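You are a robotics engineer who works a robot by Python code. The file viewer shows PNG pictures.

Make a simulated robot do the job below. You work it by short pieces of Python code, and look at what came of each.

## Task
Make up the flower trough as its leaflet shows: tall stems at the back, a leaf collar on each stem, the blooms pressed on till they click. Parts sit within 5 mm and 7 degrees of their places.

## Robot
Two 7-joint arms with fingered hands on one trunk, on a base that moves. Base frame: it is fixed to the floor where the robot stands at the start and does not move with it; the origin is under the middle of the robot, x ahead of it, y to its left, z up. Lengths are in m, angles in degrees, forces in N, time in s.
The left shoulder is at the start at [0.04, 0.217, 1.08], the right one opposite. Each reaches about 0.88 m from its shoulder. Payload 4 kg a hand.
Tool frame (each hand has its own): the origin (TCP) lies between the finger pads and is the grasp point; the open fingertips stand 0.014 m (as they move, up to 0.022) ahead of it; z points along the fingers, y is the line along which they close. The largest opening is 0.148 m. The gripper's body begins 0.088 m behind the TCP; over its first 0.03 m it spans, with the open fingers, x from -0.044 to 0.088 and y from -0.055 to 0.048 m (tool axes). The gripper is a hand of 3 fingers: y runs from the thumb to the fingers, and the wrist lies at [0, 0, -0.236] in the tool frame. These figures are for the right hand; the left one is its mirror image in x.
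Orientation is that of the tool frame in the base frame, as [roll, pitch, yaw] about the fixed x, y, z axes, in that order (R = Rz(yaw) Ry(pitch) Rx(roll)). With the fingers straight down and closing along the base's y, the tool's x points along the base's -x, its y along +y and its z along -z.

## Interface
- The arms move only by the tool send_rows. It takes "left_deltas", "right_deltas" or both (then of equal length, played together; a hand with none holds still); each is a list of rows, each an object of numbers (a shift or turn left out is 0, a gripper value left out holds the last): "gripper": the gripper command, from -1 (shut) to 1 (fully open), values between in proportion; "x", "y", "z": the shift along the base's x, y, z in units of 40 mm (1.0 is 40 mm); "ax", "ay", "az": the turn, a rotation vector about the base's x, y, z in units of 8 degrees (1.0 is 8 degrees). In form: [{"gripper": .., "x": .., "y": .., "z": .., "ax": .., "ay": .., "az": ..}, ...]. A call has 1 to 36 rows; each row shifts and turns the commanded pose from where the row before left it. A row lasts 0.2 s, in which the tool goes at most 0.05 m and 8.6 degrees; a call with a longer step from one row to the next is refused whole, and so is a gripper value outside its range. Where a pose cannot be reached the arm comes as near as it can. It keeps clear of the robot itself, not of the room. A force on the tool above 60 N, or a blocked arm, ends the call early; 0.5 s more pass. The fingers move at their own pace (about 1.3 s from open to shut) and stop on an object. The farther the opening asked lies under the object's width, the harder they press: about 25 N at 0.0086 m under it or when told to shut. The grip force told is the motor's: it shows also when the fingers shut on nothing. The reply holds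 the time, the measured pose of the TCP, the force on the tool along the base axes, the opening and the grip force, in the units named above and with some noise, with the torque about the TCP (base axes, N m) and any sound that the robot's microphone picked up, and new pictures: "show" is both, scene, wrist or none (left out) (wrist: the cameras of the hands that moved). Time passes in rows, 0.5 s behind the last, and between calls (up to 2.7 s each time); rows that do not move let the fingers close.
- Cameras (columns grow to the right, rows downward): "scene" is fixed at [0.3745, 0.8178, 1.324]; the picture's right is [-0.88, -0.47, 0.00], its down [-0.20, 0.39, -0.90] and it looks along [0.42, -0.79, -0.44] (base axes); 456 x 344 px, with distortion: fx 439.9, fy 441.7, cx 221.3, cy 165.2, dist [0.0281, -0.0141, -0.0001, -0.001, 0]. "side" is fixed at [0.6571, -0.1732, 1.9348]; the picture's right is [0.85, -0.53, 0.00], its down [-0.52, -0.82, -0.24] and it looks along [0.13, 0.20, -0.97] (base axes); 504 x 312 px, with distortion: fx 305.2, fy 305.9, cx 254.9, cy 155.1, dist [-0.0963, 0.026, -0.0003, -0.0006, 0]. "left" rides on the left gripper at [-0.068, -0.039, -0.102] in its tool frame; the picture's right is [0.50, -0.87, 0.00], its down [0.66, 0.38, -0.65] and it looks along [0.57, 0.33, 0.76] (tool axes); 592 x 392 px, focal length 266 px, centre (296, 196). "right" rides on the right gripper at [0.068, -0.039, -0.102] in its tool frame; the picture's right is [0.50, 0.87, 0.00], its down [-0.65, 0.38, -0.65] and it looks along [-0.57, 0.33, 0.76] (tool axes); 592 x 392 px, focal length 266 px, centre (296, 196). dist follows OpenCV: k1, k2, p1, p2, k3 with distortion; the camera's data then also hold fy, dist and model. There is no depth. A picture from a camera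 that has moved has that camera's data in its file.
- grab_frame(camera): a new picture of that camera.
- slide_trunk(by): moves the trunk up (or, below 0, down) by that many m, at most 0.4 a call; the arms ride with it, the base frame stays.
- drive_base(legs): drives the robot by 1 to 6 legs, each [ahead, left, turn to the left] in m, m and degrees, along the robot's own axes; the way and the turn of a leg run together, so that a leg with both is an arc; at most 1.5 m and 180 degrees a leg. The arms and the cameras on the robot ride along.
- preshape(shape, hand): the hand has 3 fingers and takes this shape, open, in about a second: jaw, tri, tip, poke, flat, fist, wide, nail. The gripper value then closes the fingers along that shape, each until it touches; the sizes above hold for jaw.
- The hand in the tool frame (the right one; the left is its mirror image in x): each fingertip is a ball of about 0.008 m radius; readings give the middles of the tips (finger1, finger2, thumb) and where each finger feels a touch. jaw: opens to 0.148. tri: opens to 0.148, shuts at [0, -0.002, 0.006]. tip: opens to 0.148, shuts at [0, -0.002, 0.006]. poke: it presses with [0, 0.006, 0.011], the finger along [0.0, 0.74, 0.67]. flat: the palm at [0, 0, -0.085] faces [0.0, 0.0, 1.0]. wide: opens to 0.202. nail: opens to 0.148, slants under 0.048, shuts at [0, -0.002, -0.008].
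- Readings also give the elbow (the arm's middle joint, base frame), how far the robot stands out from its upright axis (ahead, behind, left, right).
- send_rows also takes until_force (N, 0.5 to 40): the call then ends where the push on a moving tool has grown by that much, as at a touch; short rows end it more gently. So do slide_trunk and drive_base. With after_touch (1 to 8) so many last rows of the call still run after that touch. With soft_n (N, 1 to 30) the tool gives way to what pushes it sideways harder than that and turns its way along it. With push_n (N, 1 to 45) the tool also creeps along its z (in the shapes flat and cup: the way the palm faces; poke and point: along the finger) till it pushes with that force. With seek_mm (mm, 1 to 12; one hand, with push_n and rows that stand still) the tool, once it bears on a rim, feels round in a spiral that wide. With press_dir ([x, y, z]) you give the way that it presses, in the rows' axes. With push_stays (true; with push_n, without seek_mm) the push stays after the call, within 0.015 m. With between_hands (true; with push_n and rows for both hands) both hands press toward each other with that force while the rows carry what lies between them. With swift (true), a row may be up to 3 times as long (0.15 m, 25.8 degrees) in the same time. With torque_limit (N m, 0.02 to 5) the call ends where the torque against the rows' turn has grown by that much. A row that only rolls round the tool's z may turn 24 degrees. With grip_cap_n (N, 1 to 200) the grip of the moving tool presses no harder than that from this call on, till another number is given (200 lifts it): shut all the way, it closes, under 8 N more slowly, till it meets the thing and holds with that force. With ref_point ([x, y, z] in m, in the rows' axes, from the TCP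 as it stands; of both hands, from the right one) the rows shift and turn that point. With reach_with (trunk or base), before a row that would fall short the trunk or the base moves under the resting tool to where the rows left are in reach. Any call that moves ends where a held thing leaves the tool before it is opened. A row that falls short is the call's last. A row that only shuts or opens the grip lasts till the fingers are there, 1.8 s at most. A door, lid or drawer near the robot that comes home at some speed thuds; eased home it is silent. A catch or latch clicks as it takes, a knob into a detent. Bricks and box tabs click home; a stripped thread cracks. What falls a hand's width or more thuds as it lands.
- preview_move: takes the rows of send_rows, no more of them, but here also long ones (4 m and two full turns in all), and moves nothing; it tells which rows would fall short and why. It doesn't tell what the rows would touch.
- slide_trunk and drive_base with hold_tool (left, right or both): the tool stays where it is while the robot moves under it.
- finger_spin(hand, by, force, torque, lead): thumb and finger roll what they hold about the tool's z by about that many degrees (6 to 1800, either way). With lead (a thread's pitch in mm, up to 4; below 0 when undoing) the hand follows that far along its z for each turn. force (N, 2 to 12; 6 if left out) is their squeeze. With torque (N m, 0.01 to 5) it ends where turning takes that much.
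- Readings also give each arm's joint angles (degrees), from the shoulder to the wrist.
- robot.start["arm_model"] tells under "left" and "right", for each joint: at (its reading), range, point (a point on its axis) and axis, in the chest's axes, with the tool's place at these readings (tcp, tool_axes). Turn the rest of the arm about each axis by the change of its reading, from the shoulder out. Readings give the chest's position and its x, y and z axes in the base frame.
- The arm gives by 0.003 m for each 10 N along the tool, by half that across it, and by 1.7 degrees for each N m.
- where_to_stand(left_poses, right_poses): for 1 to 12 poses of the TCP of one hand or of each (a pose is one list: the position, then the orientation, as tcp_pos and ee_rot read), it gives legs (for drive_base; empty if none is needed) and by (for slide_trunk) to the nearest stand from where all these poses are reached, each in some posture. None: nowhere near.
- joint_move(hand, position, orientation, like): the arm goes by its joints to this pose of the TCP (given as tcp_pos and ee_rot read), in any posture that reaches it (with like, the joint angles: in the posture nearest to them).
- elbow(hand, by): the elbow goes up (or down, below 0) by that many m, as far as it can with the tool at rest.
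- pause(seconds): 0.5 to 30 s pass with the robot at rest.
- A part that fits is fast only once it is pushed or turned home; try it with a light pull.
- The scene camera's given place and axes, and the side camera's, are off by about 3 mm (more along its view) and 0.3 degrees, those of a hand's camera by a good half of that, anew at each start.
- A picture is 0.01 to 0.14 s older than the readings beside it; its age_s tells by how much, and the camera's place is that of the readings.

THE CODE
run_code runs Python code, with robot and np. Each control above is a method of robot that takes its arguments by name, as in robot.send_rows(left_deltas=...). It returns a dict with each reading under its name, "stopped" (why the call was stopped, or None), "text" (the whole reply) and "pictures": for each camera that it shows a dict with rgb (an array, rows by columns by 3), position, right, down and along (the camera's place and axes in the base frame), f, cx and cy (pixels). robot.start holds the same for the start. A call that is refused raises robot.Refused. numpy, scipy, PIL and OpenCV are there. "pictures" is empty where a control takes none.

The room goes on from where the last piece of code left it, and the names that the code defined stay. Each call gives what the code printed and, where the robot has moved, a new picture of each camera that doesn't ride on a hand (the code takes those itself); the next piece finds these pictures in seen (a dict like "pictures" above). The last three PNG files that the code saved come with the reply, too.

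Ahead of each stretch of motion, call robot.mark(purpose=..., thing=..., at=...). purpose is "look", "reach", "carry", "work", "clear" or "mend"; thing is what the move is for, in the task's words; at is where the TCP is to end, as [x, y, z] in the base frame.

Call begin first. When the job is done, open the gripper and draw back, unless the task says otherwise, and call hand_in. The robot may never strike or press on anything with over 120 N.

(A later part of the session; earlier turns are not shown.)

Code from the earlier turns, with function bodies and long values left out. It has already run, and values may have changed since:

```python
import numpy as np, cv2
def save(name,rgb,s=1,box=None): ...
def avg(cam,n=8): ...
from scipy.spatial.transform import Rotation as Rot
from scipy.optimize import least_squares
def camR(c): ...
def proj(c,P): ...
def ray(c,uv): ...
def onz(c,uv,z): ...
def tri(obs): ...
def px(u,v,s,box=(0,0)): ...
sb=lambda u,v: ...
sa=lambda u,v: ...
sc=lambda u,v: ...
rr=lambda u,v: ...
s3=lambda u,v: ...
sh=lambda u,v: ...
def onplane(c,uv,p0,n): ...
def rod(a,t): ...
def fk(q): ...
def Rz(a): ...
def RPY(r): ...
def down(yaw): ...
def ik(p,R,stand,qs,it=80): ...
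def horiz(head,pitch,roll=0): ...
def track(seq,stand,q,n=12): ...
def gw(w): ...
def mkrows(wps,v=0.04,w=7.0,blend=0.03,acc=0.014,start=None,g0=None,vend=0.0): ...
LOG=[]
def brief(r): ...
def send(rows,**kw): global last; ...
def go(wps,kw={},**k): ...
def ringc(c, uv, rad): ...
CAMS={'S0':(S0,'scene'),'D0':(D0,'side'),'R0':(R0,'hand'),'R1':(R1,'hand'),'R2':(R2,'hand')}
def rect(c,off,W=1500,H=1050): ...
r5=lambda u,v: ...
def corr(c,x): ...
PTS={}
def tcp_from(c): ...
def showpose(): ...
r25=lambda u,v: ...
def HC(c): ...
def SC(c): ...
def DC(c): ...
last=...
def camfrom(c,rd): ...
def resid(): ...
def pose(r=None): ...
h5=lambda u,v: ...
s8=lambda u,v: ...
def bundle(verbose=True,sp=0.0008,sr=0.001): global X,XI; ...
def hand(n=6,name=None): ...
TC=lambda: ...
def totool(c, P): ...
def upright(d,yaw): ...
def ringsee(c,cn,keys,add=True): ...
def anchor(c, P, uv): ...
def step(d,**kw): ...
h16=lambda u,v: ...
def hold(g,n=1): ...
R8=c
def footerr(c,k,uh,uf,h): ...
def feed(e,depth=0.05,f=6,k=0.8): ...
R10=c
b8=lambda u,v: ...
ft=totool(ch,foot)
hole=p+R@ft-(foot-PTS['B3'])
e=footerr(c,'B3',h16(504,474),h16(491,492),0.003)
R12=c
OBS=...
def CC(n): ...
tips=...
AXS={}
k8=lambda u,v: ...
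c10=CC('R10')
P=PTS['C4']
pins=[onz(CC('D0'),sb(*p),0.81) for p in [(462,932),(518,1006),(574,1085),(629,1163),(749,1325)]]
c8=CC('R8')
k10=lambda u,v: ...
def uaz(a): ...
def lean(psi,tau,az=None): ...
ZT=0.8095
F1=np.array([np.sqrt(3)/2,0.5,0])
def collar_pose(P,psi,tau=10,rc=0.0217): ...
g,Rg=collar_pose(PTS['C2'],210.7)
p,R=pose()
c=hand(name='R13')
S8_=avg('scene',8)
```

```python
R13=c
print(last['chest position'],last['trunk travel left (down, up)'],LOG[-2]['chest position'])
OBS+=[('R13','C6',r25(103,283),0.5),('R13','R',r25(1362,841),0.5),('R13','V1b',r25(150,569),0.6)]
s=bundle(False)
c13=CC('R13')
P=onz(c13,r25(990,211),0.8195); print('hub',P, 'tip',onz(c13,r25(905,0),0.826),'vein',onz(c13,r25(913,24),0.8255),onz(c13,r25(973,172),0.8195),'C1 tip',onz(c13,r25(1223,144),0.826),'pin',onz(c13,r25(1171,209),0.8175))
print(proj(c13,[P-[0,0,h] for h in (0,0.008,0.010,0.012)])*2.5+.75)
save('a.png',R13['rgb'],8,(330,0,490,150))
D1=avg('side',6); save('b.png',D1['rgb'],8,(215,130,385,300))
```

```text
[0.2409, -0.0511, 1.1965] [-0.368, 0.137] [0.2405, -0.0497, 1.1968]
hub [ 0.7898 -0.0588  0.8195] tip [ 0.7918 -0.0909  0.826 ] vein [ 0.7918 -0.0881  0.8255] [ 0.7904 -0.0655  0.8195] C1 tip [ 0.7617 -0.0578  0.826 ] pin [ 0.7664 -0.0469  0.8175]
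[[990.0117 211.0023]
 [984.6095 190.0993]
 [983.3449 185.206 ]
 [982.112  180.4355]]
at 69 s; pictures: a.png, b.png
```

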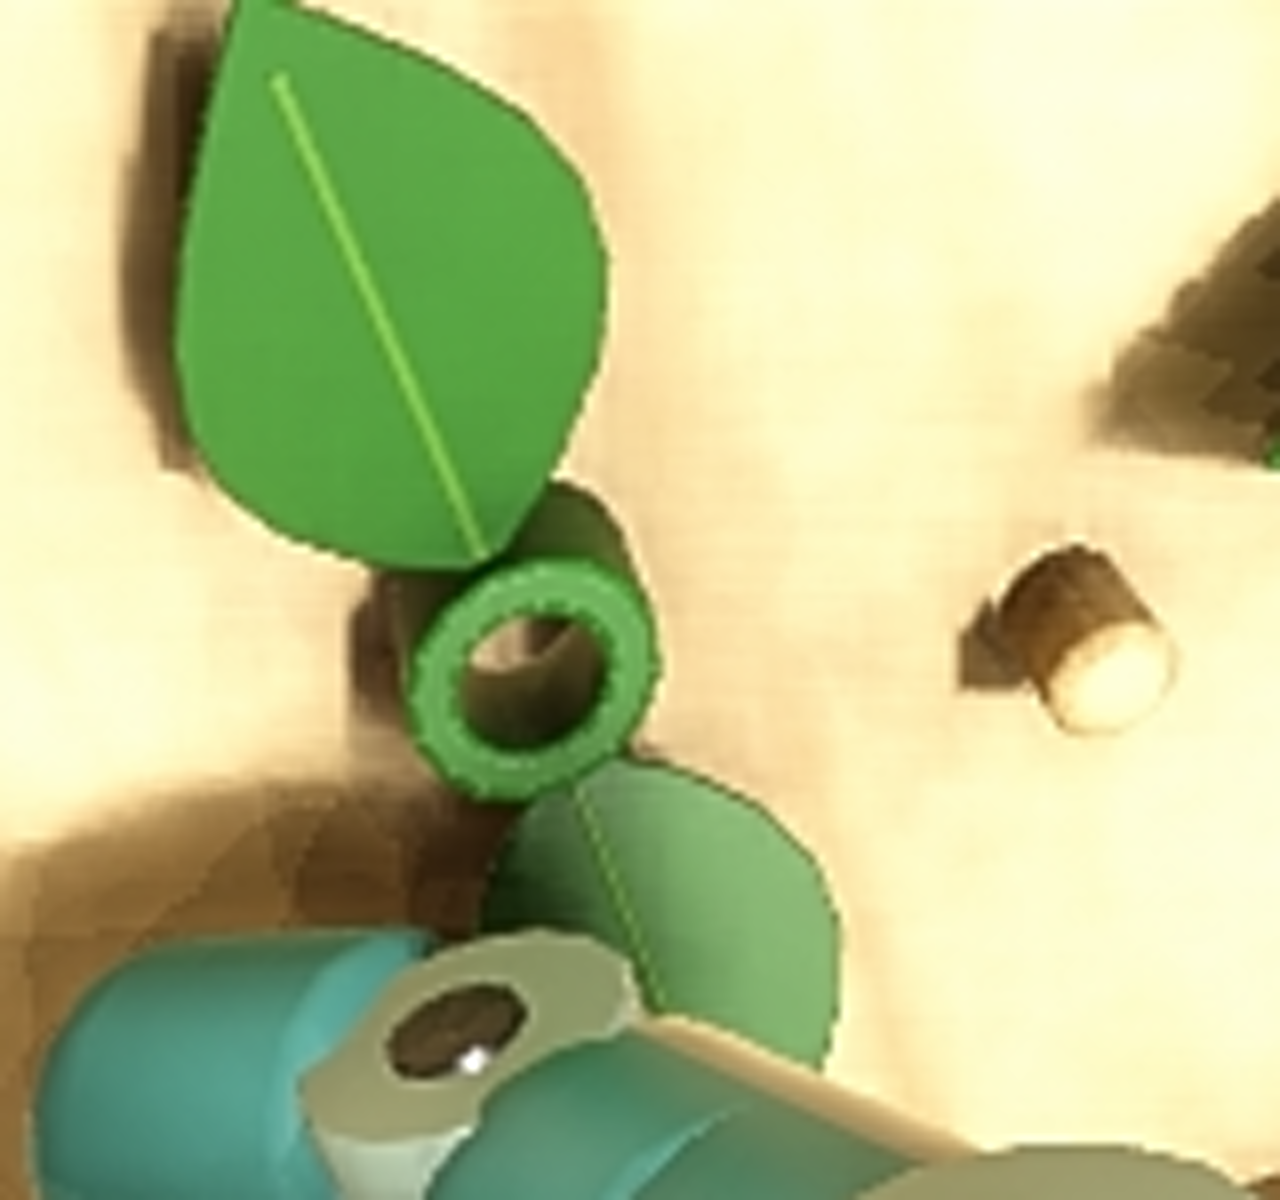

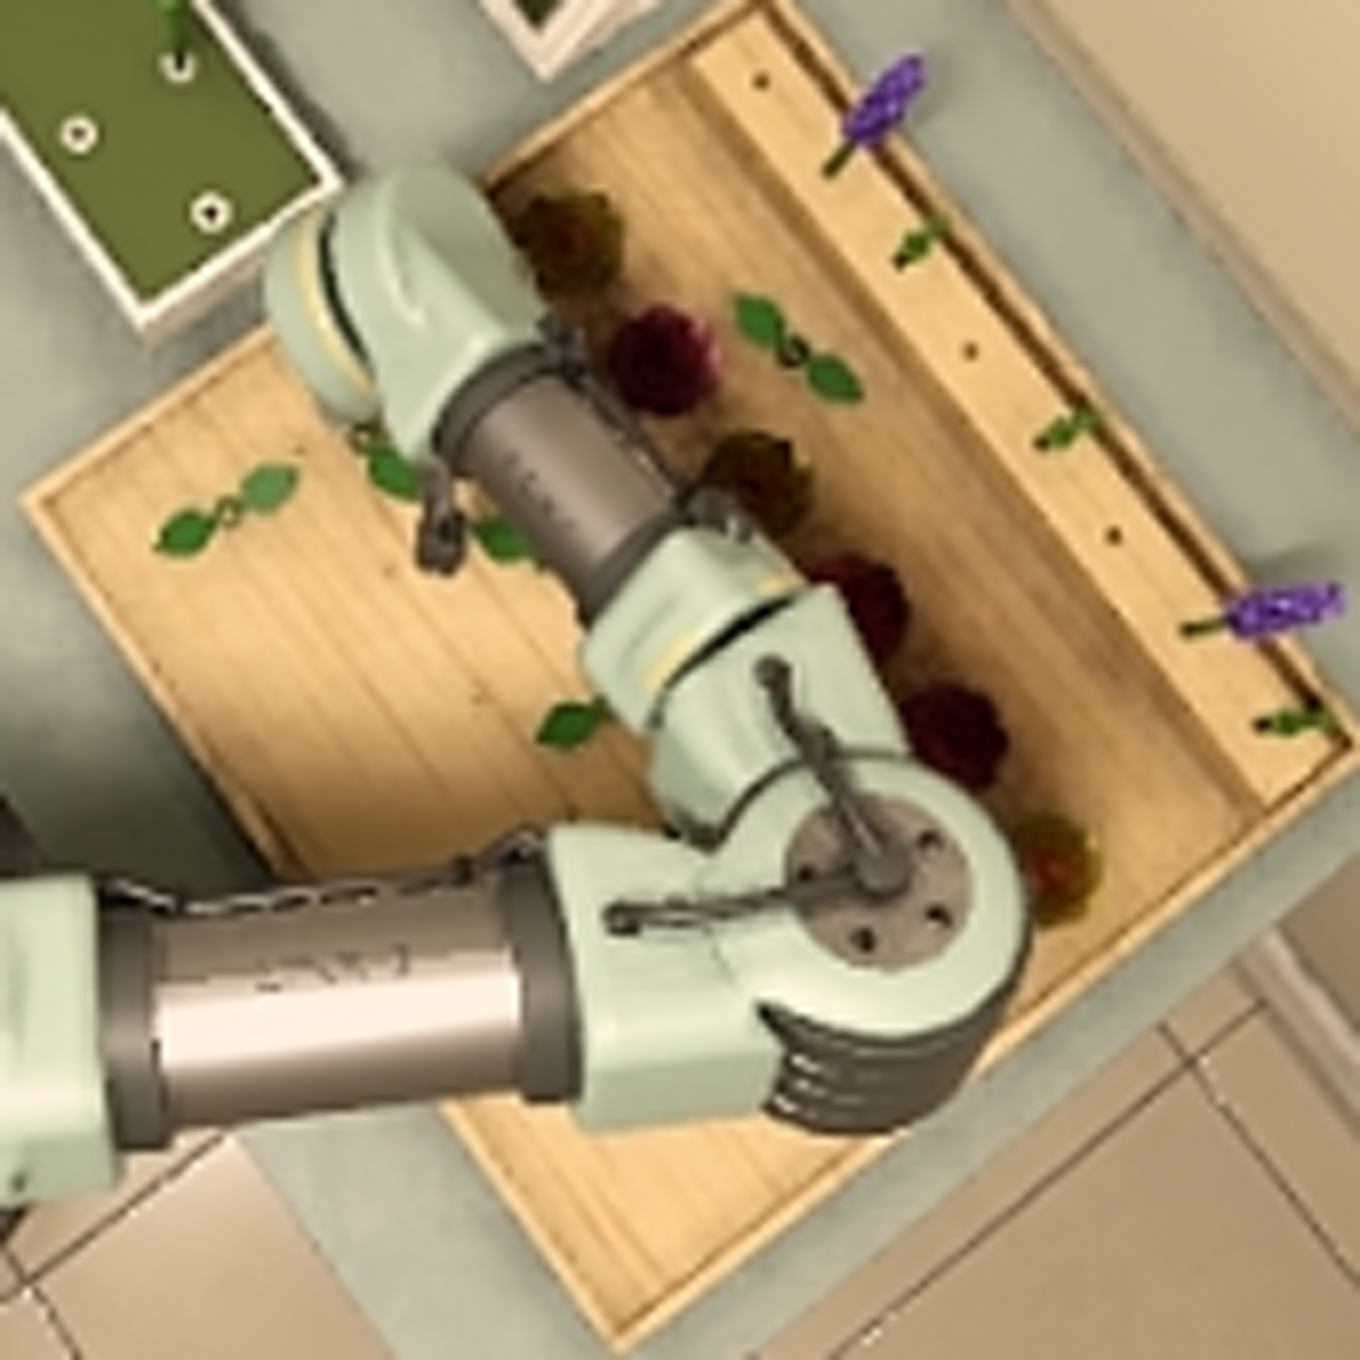

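```python
print(XI['R13']); OBS=[o for o in OBS if o[0]!='R13']; s=bundle(False)
c13=HC(R13)
for k in ['C6','R','F3','B3','F2','V1b','S1b','T1b','C1','C3']: print(k,proj(c13,PTS[k])*2.5+.75)
P=onz(c13,r25(990,211),0.8195); print('hub',P, 'tip',onz(c13,r25(905,0),0.826),'vein',onz(c13,r25(913,24),0.8255),onz(c13,r25(973,172),0.8195),'C1 tip',onz(c13,r25(1223,144),0.826),'pin',onz(c13,r25(1171,209),0.8175))
print(onz(CC('D0'),px(364,436,8,(215,130)),0.8195))
```

```text
[-0.0172 -0.0074  0.0221 -0.0002  0.0009  0.0026]
C6 [[110.0203 283.2222]]
R [[1190.2053  740.9704]]
F3 [[1358.1957  839.4426]]
B3 [[1120.2866  846.1625]]
F2 [[1368.214   932.1179]]
V1b [[146.2015 565.9359]]
S1b [[-56.1453 450.2343]]
T1b [[304.5538 653.5408]]
C1 [[1538.228     2.5566]]
C3 [[ 471.6251 -278.5157]]
hub [ 0.7668 -0.0494  0.8195] tip [ 0.7692 -0.0871  0.826 ] vein [ 0.7692 -0.0838  0.8255] [ 0.7676 -0.0573  0.8195] C1 tip [ 0.7334 -0.0475  0.826 ] pin [ 0.7394 -0.0355  0.8175]
[ 0.7672 -0.0498  0.8195]
at 69 s; pictures: none, as the robot has not moved
```

```python
OBS+=[('R13','C6',r25(103,283),0.5),('R13','F3',r25(1362,841),0.5),('R13','V1b',r25(150,569),0.6)]
C2n=np.array([0.767,-0.0496,0.8195]); AXS['C2']=93.5
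g,Rg=collar_pose(PTS['C3'],249)
robot.mark(purpose='reach',thing='leaf collar',at=list(g))
p,R=pose()
go([((p+g)/2*[1,1,0]+[0,0,0.868],None,None),(g+[0,0,0.032],Rg,None),(g+[0,0,0.018],Rg,None,0.012)],blend=0.03,v=0.03)
c=hand(name='R14'); save('a.png',c['rgb'],2.5)
print(g,proj(HC(c),[PTS['C3']])*2.5+.75)
```

```text
t 72.3 | tcp_pos [0.8122, -0.1356, 0.8473] | ee_rot [-175.2, 8.5, -110.6] | ft_force [0.4, -0.6, -0.2] | moment [-0.02, -0.05, 0.01] | width 0.0428 | grip_force 0.1 | joint angles [56.6, 110.1, -94.4, 125.7, -126.5, 55.1, 91.3]
   >> None ["right joints allow a turn about the tool's z of: [130.0, -340.0]"]
[ 0.8124 -0.1364  0.8282] [[780.7825 354.0993]]
at 72 s; pictures: scene, side, a.png
```

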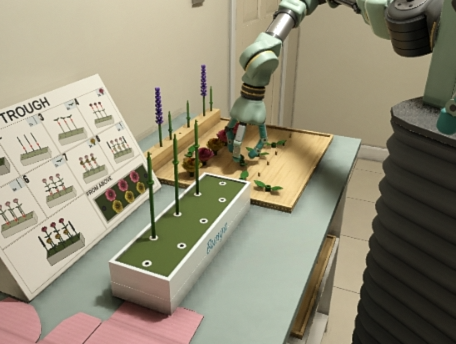

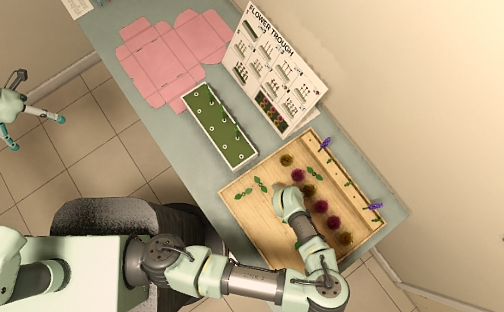

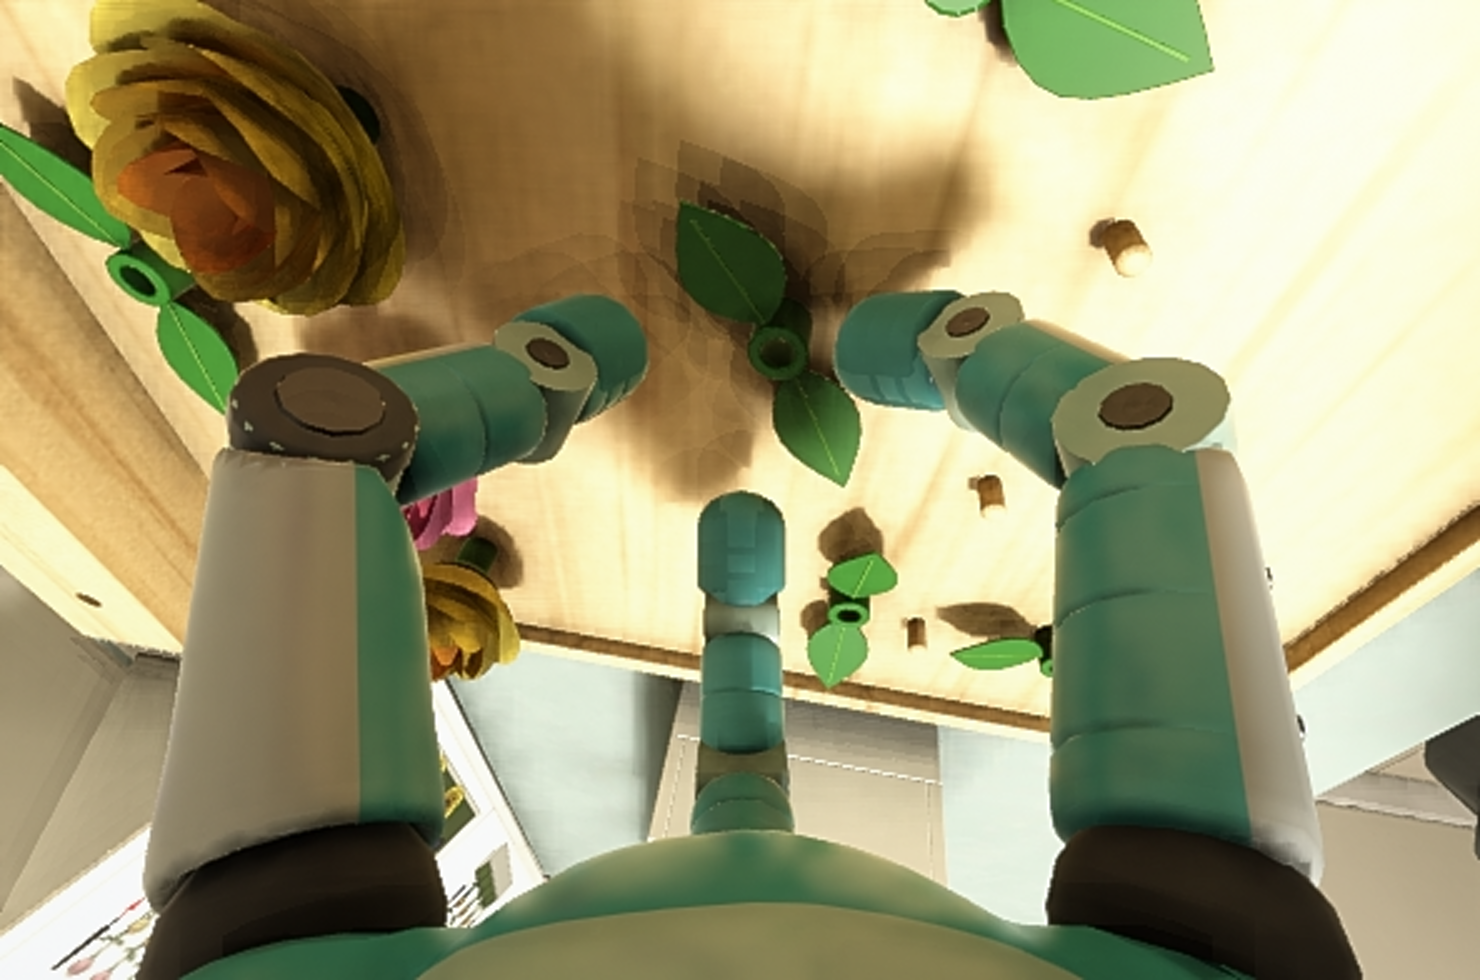

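```python
R14=c; c14=HC(c)
OBS+=[('R14','C3',r25(777,352),0.3),('R14','C6',r25(137,279),0.5),('R14','T1b',r25(88,599),0.5),('R14','C2n',r25(848,613),0.4),('R13','C2n',r25(990,211),0.3)]
def collar_meas(cc,uh,ta,tb):
    P=onz(cc,uh,0.8195); A_=onz(cc,ta,0.826); B_=onz(cc,tb,0.826); d=B_-A_; ax=np.degrees(np.arctan2(d[1],d[0]))%180
    print('hub',P,'axis',ax.round(1),'span',np.linalg.norm(d),'mid',(A_+B_)/2); return P,ax
P,ax=collar_meas(c14,r25(777,352),r25(682,201),r25(846,485))
g,Rg=collar_pose(P,ax+120)
go([(g+[0,0,0.008],Rg,None,0.005),(g+[0,0,-0.003],Rg,None,0.002)],blend=0.003,kw=dict(until_force=2))
print(g,last['right_fingertips'])
p,R=pose(); print([p+R@t for t in np.array(last['right_fingertips'])])
c=hand(); save('a.png',c['rgb'],5,(200,60,400,280))
```

```text
hub [ 0.8088 -0.1402  0.8195] axis 127.7 span 0.07546315580570279 mid [ 0.8084 -0.1414  0.826 ]
t 74.6 | tcp_pos [0.8135, -0.1366, 0.827] | ee_rot [-174.8, 8.8, -111.8] | ft_force [-0.1, -0.3, 1.1] | moment [0.01, 0.05, 0.04] | width 0.0427 | grip_force 0.0 | joint angles [56.6, 108.1, -98.0, 124.3, -129.7, 52.0, 96.2]
   >> stopped in row 8 (right hand): the force on the tool changed by as much as was asked; the commanded pose now lies on the row's line, as far along as the tool got ['right_touch: [[0.023, 0.0145, 0.0151], -, -]', "right joints allow a turn about the tool's z of: [130.0, -330.0]", "stopped in row 8 (right hand): the force on the tool changed by as much as was asked; the commanded pose now lies on the row's line, as far along as the tool got"]
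[ 0.8134 -0.1366  0.8282] [[0.0251, 0.0135, 0.0067], [-0.0247, 0.0133, 0.0062], [0.0008, -0.0289, 0.0056]]
[array([ 0.7928, -0.1537,  0.8154]), array([ 0.8112, -0.1082,  0.8235]), array([ 0.8406, -0.1478,  0.824 ])]
at 75 s; pictures: scene, side, a.png
```

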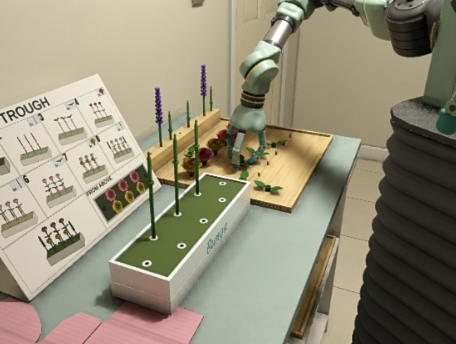

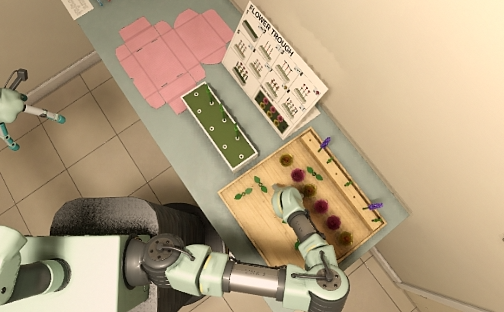

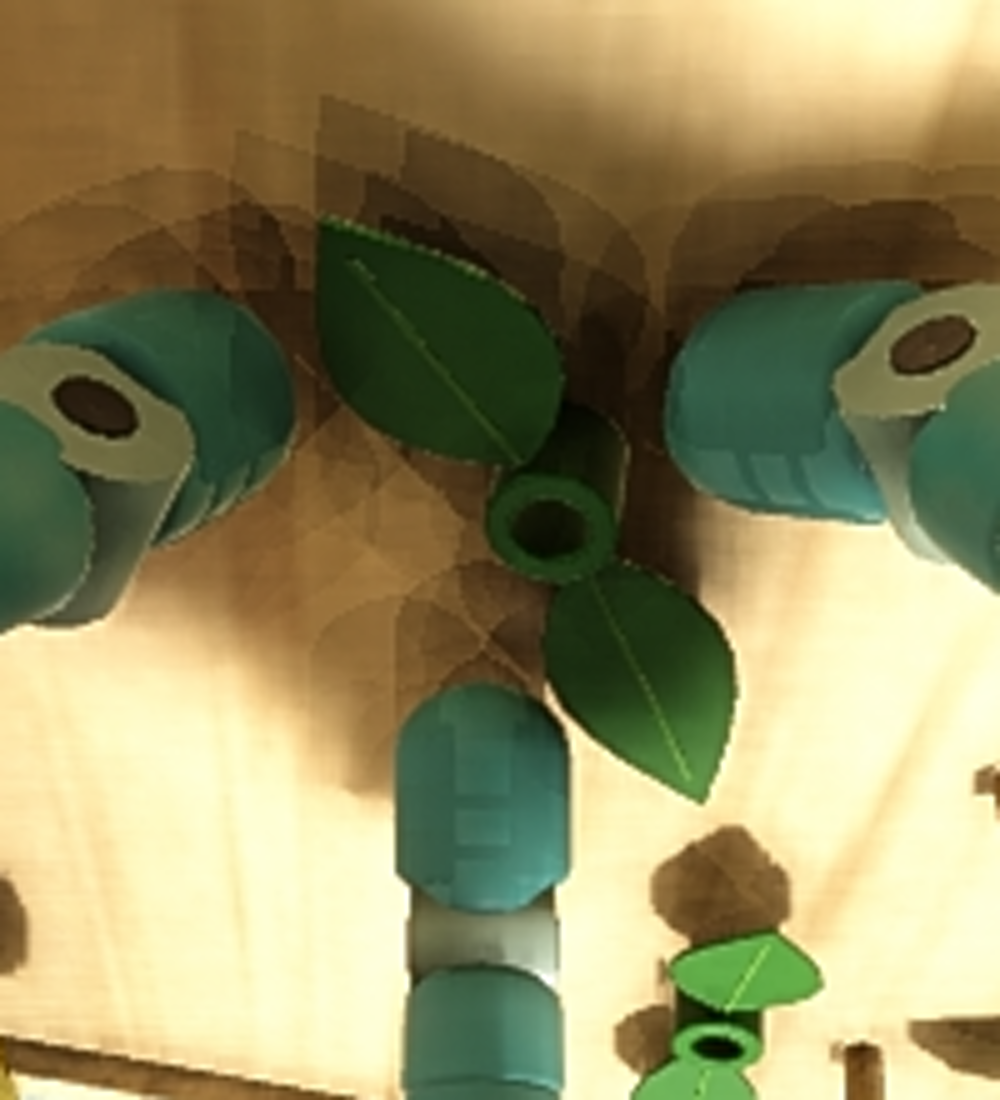

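```python
send([step([0,0,0.0005],gripper=gw(0.03)),dict(gripper=gw(0.019)),dict(gripper=gw(0.019))],grip_cap_n=5)
print(last['right_fingertips'])
c=hand(); save('a.png',c['rgb'],5,(200,60,400,280))
```

```text
t 76.4 | tcp_pos [0.8144, -0.1373, 0.8276] | ee_rot [-174.8, 8.8, -111.8] | ft_force [-0.4, -0.2, 0.3] | moment [0.01, 0.0, 0.04] | width 0.0254 | grip_force 3.8 | joint angles [56.6, 108.3, -97.9, 124.4, -129.6, 52.0, 96.1]
   >> None ['right_mean force: [0.12, -0.06, 0.64]', 'right_touch: [[0.0092, 0.0067, 0.0092], [-0.0109, 0.0103, 0.0112], [0.0045, -0.0159, 0.0092]]', "right joints allow a turn about the tool's z of: [130.0, -330.0]"]
[[0.0128, 0.0082, 0.0042], [-0.0121, 0.0064, 0.0029], [0.0, -0.0175, 0.0038]]
at 76 s; pictures: scene, side, a.png
```

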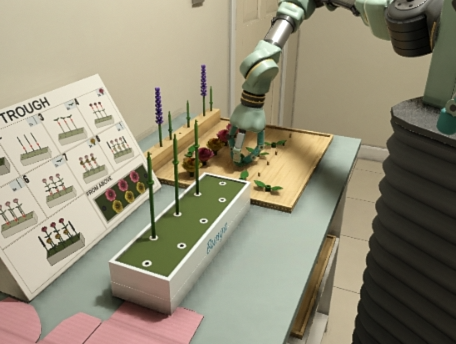

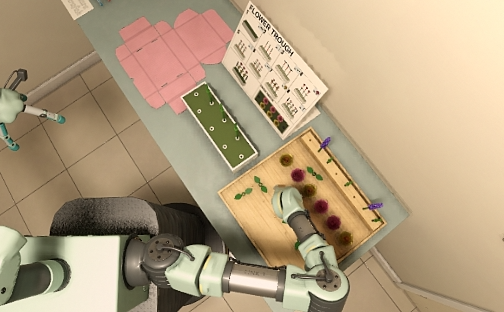

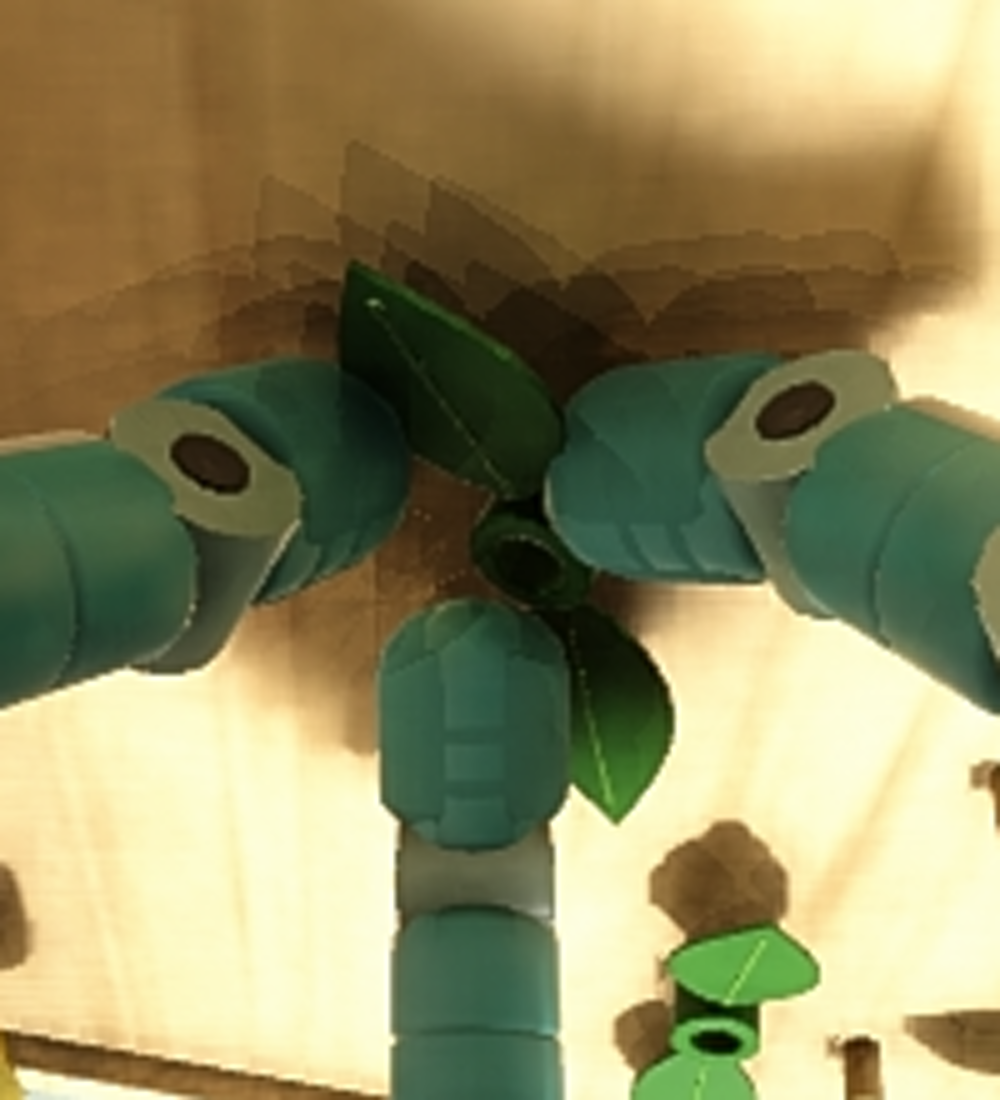

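```python
R15=c
save('a.png',R14['rgb'],9,(250,60,370,210))
save('b.png',R14['rgb'],9,(0,30,120,180))
S9_=avg('scene',12); save('c.png',S9_['rgb'],14,(210,120,290,200))
```

```text
at 76 s; pictures: a.png, b.png, c.png
```

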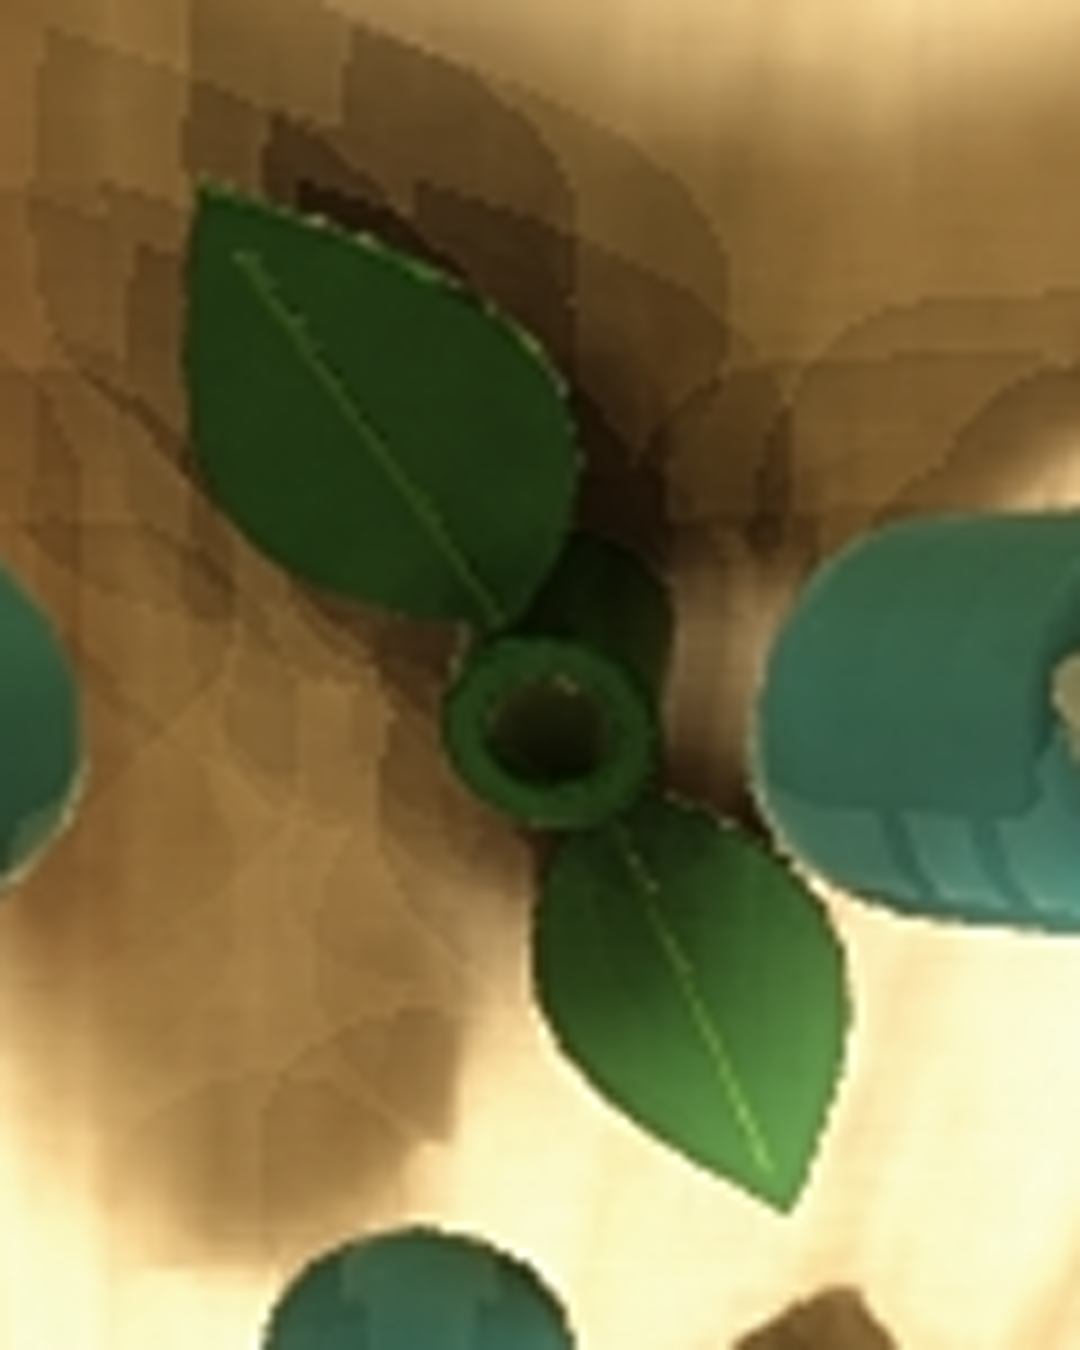

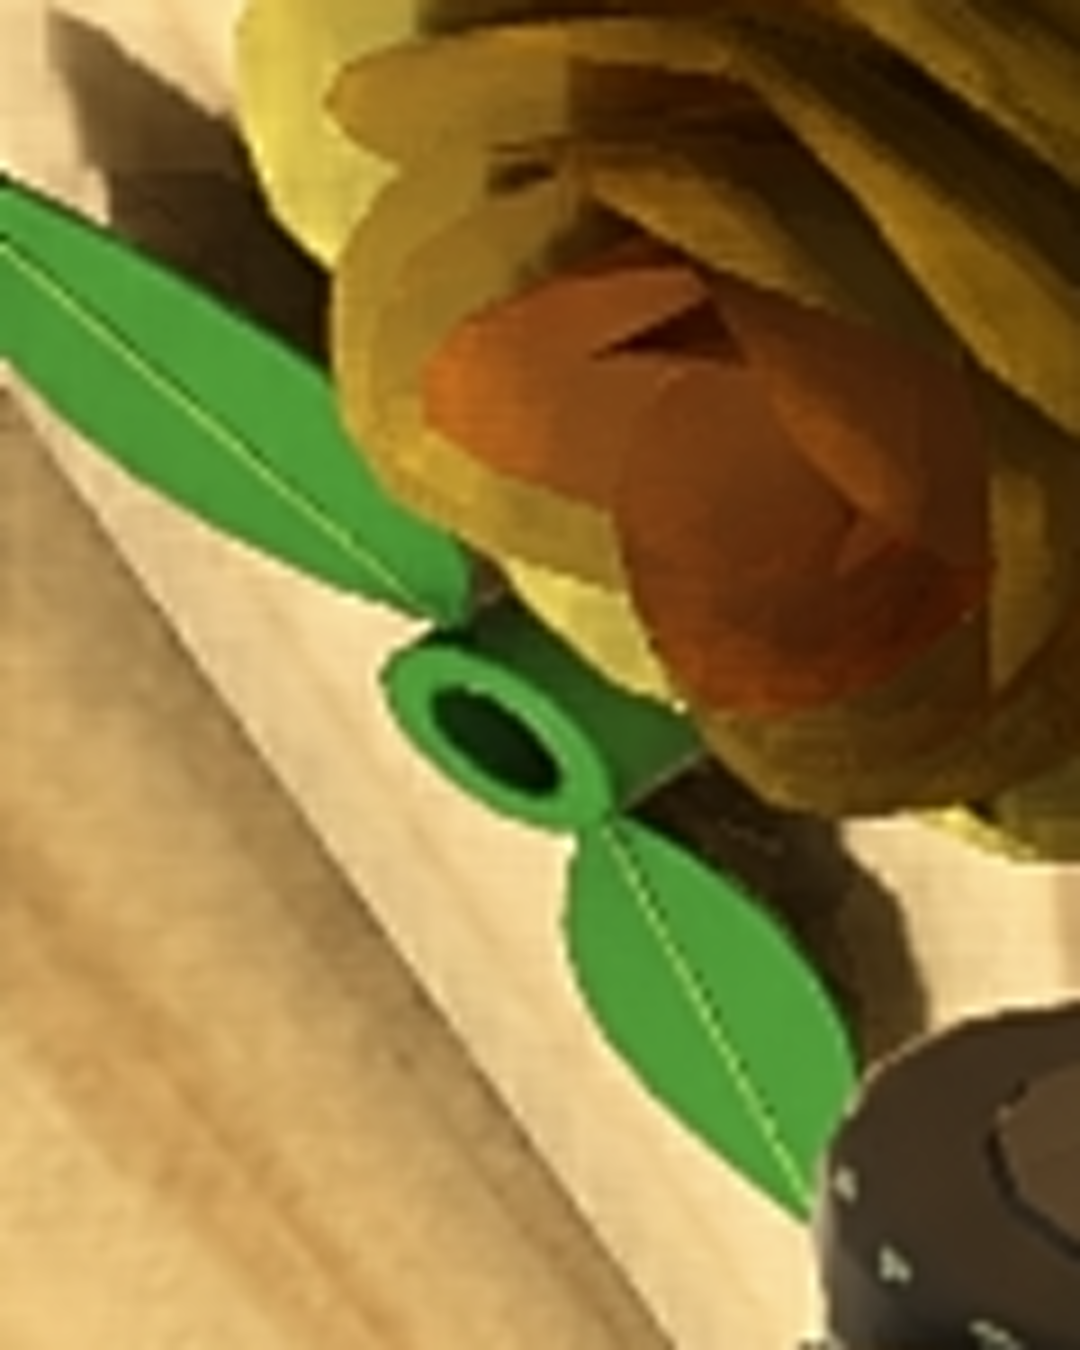

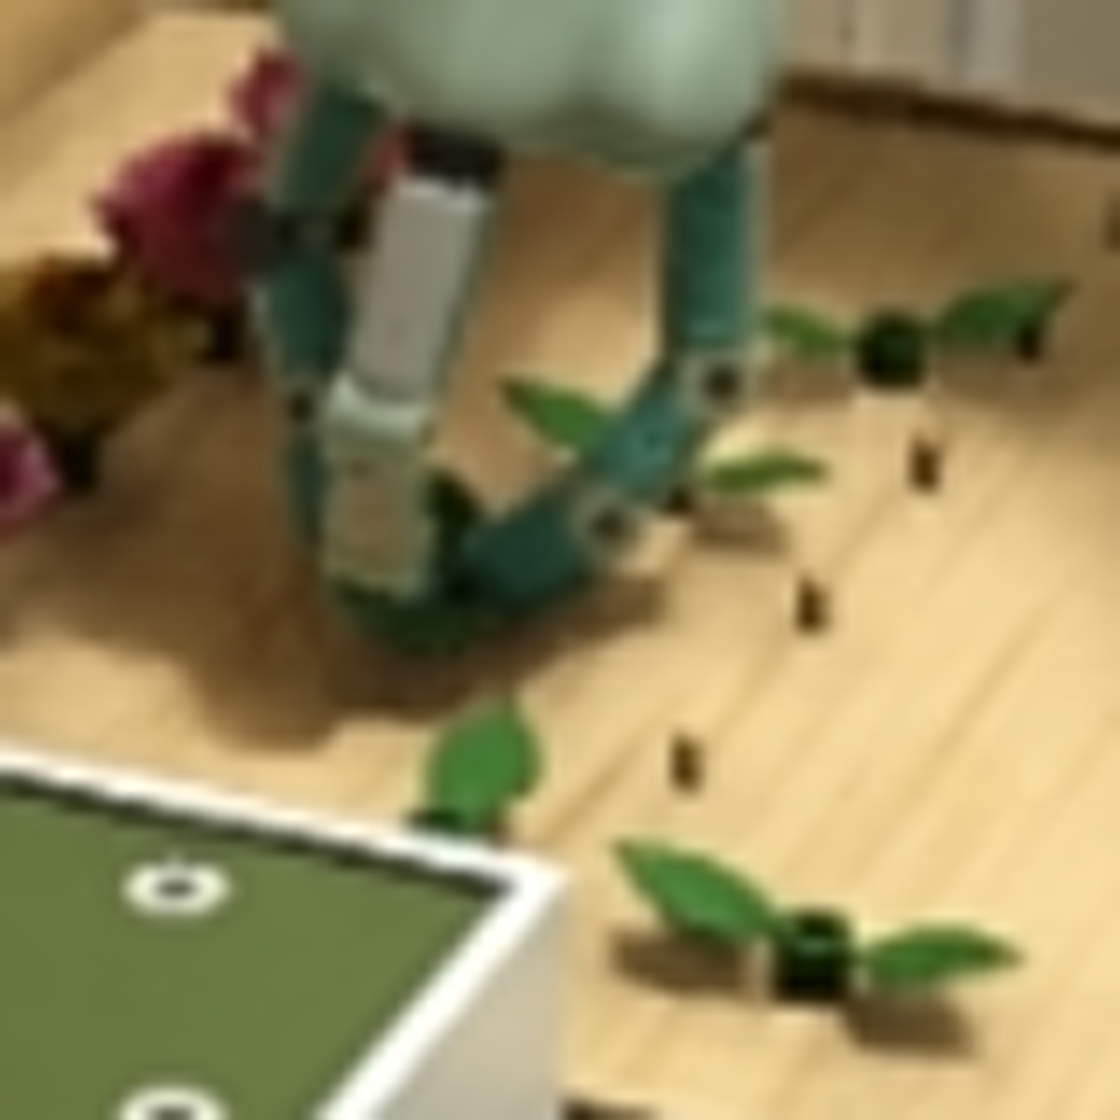

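```python
n9=lambda u,v:px(u,v,9,(250,60)); g5=lambda u,v:px(u,v,5,(200,60))
def f(x):
    P=np.r_[x[:2],0.8195]; u=uaz(x[2]); z=np.array([0,0,1.])
    pts=[P,P-u*0.007+z*x[3],P-u*x[4]+z*x[5],P+u*x[4]+z*x[5],P-u*x[6]+z*x[7],P+u*x[6]+z*x[7]]
    return (proj(c14,pts)-np.array([n9(550,733),n9(503,626),n9(240,256),n9(771,1168),n9(201,183),n9(788,1216)])).ravel()
s_=least_squares(f,[0.809,-0.14,128,-0.002,0.033,0.004,0.038,0.005],x_scale=[1e-3,1e-3,1]+[1e-3]*5); print(s_.x,s_.fun)
GE=s_.x[3:]
CM=np.array([[0,0,0],[-0.007,0,GE[0]],[-GE[1],0,GE[2]],[GE[1],0,GE[2]],[-GE[3],0,GE[4]],[GE[3],0,GE[4]]])
def fitcollar(cc,uvs,P0,ax0,idx=None,extra=None):
    idx=list(range(6)) if idx is None else idx
    def f(x):
        R=Rot.from_rotvec(x[3:]).as_matrix()@Rz(ax0); r=(proj(cc,x[:3]+CM[idx]@R.T)-np.array(uvs)).ravel()
        return np.r_[r,x[3:]*0.3] if extra is None else np.r_[r,x[3:]*0.3,extra(x[:3],R)]
    s=least_squares(f,np.r_[P0,0,0,0],x_scale=1e-2); R=Rot.from_rotvec(s.x[3:]).as_matrix()@Rz(ax0)
    print('hub',s.x[:3],'up',R[:,2],'tilt',np.degrees(np.arccos(R[2,2])).round(1),'axis',np.degrees(np.arctan2(R[1,0],R[0,0])).round(1),'res',s.fun[:2*len(idx)].round(1)); return s.x[:3],R
Pn,Rn=fitcollar(HC(R15),[g5(532,557),g5(512,497),g5(373,302),g5(608,796),g5(350,261),g5(617,825)],P,128)
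p,R=pose(); print('tips in collar frame',[(Rn.T@(p+R@t-Pn)*1000).round(1) for t in np.array(last['right_fingertips'])])
print('touch in collar frame',[(Rn.T@(p+R@t-Pn)*1000).round(1) for t in np.array(last['right_touch'])])
```

```text
[  0.8086  -0.1399 127.4959  -0.0016   0.0345   0.0046   0.0386   0.0049] [ 0.0479  0.021  -0.1864 -0.0413  0.3197 -0.1572 -0.3174  0.2283 -0.2137  0.1348  0.3451 -0.1757]
hub [ 0.8105 -0.1305  0.8125] up [0.372  0.1778 0.9111] tilt 24.3 axis 120.0 res [-0.6  0.2  0.4  0.1 -0.1 -0.4  0.1  0.5  0.1  0.2  0.1 -0.5]
tips in collar frame [array([-8.8, 16.4,  2. ]), array([ 5.2, -0.1, 14.6]), array([-21.1,  -4.7,  17.1])]
touch in collar frame [array([-7.8, 10.4, -0. ]), array([ 7.4, -2. ,  5.9]), array([-22.7,  -4. ,  10.1])]
at 76 s; pictures: none, as the robot has not moved
```

```python
ZT=0.8073
def collar_pose(P,psi,tau=4,rc=0.0217,h=0.0088):
    R=lean(psi,tau); lone=np.r_[P[:2],ZT+h]+0.0145*uaz(psi-30)
    return lone-R@(rc*F1+[0,0,0.006]),R
g,Rg=collar_pose(P,ax+120); print(g)
robot.mark(purpose='mend',thing='leaf collar',at=list(g))
rows=hold(gw(0.046))+mkrows([(g+[0,0,0.0015],Rg,gw(0.046))],g0=gw(0.046),v=0.01,w=3)
send(rows)
c=hand(); save('a.png',c['rgb'],5,(200,60,400,280))
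```

```text
[ 0.8141 -0.1361  0.8236]
t 78.3 | tcp_pos [0.8142, -0.1355, 0.826] | ee_rot [-177.8, 3.5, -112.1] | ft_force [0.0, 0.1, 0.0] | moment [-0.01, 0.0, -0.01] | width 0.0458 | grip_force 0.0 | joint angles [54.9, 105.4, -93.7, 120.9, -122.7, 58.7, 88.5]
   >> None ["right joints allow a turn about the tool's z of: [90.0, -270.0]"]
at 78 s; pictures: scene, side, a.png
```

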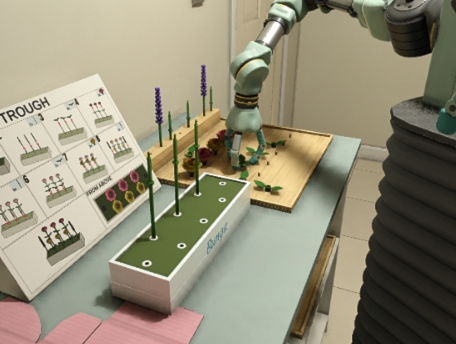

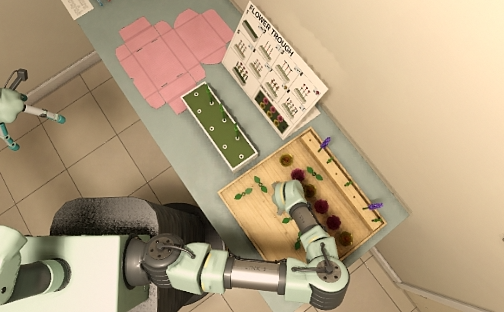

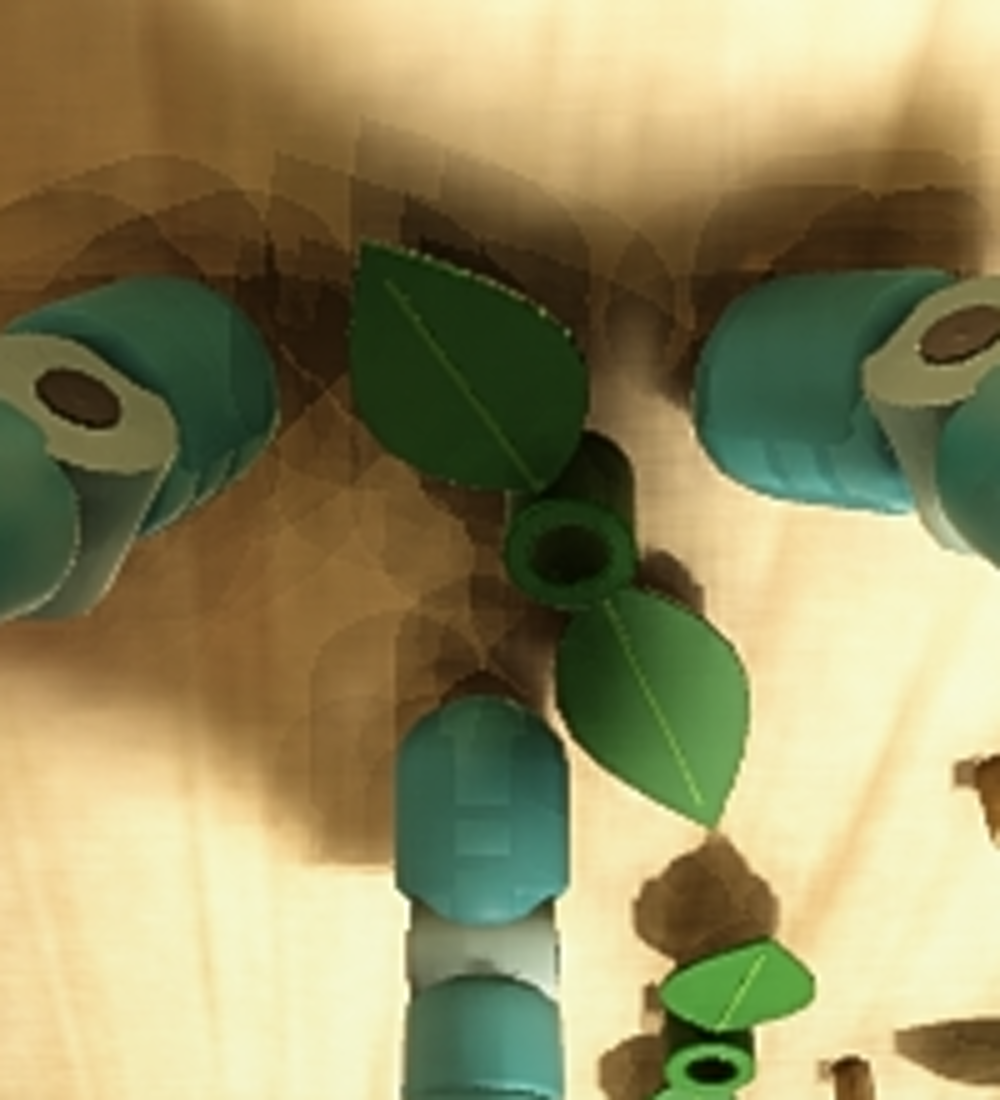

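```python
def collar_meas(cc,uh,ta,tb):
    P=onz(cc,uh,0.8195); A_=onz(cc,ta,0.8244); B_=onz(cc,tb,0.8244); d=B_-A_; ax=np.degrees(np.arctan2(d[1],d[0]))%180
    print('hub',P,'axis',ax.round(1),'span',np.linalg.norm(d),'mid',(A_+B_)/2); return P,ax
P,ax=collar_meas(HC(c),g5(571,552),g5(363,241),g5(713,830))
g,Rg=collar_pose(P,ax+120); print(g)
go([(g,Rg,gw(0.038))],v=0.002,w=1.5)
p,R=pose(); print([p+R@t for t in np.array(last['right_fingertips'])])
c=hand(); save('a.png',c['rgb'],5,(200,60,400,280))
```

```text
hub [ 0.8058 -0.1377  0.8195] axis 125.6 span 0.07794545824920776 mid [ 0.8059 -0.1372  0.8244]
[ 0.8113 -0.1338  0.8236]
t 79.5 | tcp_pos [0.8102, -0.1342, 0.824] | ee_rot [-177.8, 3.4, -114.5] | ft_force [0.4, -0.9, 1.6] | moment [-0.06, 0.05, 0.0] | width 0.039 | grip_force 0.0 | joint angles [55.0, 105.0, -94.1, 121.2, -123.3, 59.0, 91.6]
   >> None ['right_touch: [[0.0185, 0.0125, 0.0142], -, -]', "right joints allow a turn about the tool's z of: [90.0, -350.0]"]
[array([ 0.7898, -0.1478,  0.8185]), array([ 0.8085, -0.1102,  0.819 ]), array([ 0.8321, -0.1438,  0.8192])]
at 80 s; pictures: scene, side, a.png
```

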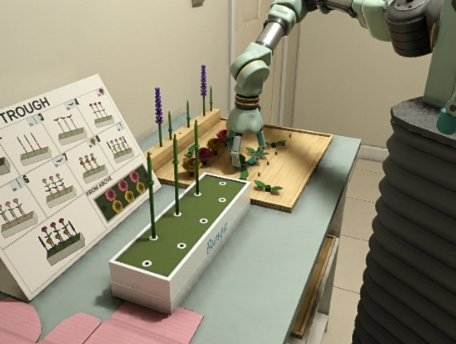

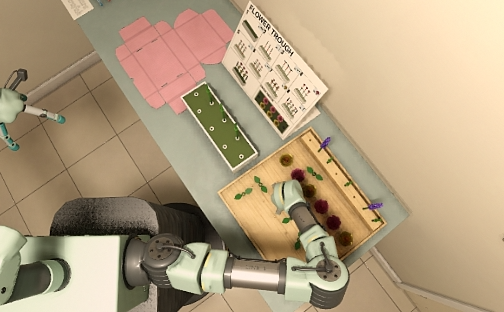

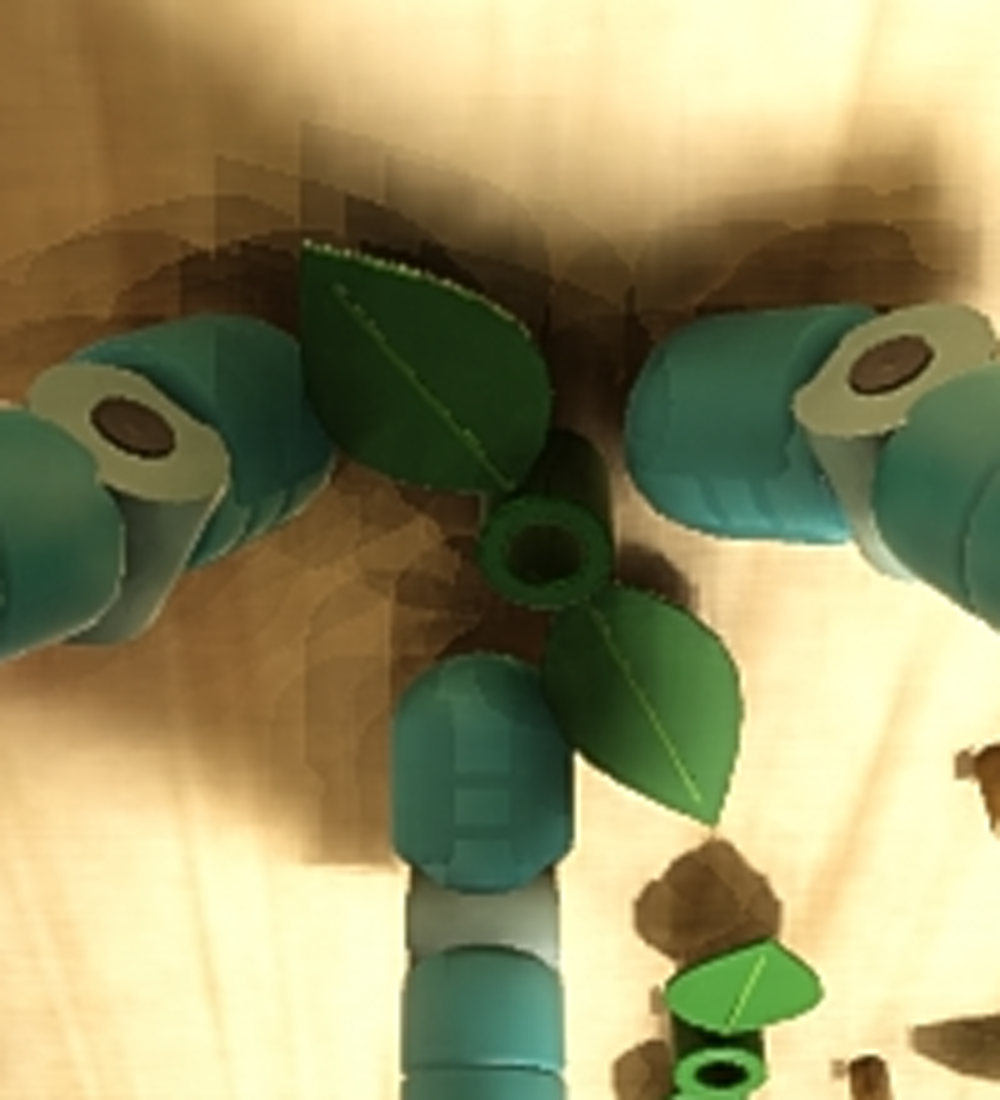

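```python
send([step([0,0,0.0004],gripper=gw(0.028)),dict(gripper=gw(0.02)),dict(gripper=gw(0.02))],grip_cap_n=5)
print(last['right_fingertips'])
c=hand(); save('a.png',c['rgb'],5,(200,60,400,280))
```

```text
t 81.0 | tcp_pos [0.8102, -0.1337, 0.8241] | ee_rot [-177.8, 3.4, -114.5] | ft_force [0.8, 0.0, -0.4] | moment [-0.02, 0.02, 0.0] | width 0.0239 | grip_force 5.7 | joint angles [55.0, 105.0, -94.1, 121.3, -123.5, 59.0, 91.8]
   >> None ['right_mean force: [0.19, 0.21, 0.08]', 'right_touch: [[0.0056, 0.0078, 0.0043], [-0.006, 0.0084, 0.004], -]', "right joints allow a turn about the tool's z of: [90.0, -350.0]"]
[[0.0144, 0.0073, 0.004], [-0.014, 0.0075, 0.0041], [0.0, -0.017, 0.0041]]
at 81 s; pictures: scene, side, a.png
```

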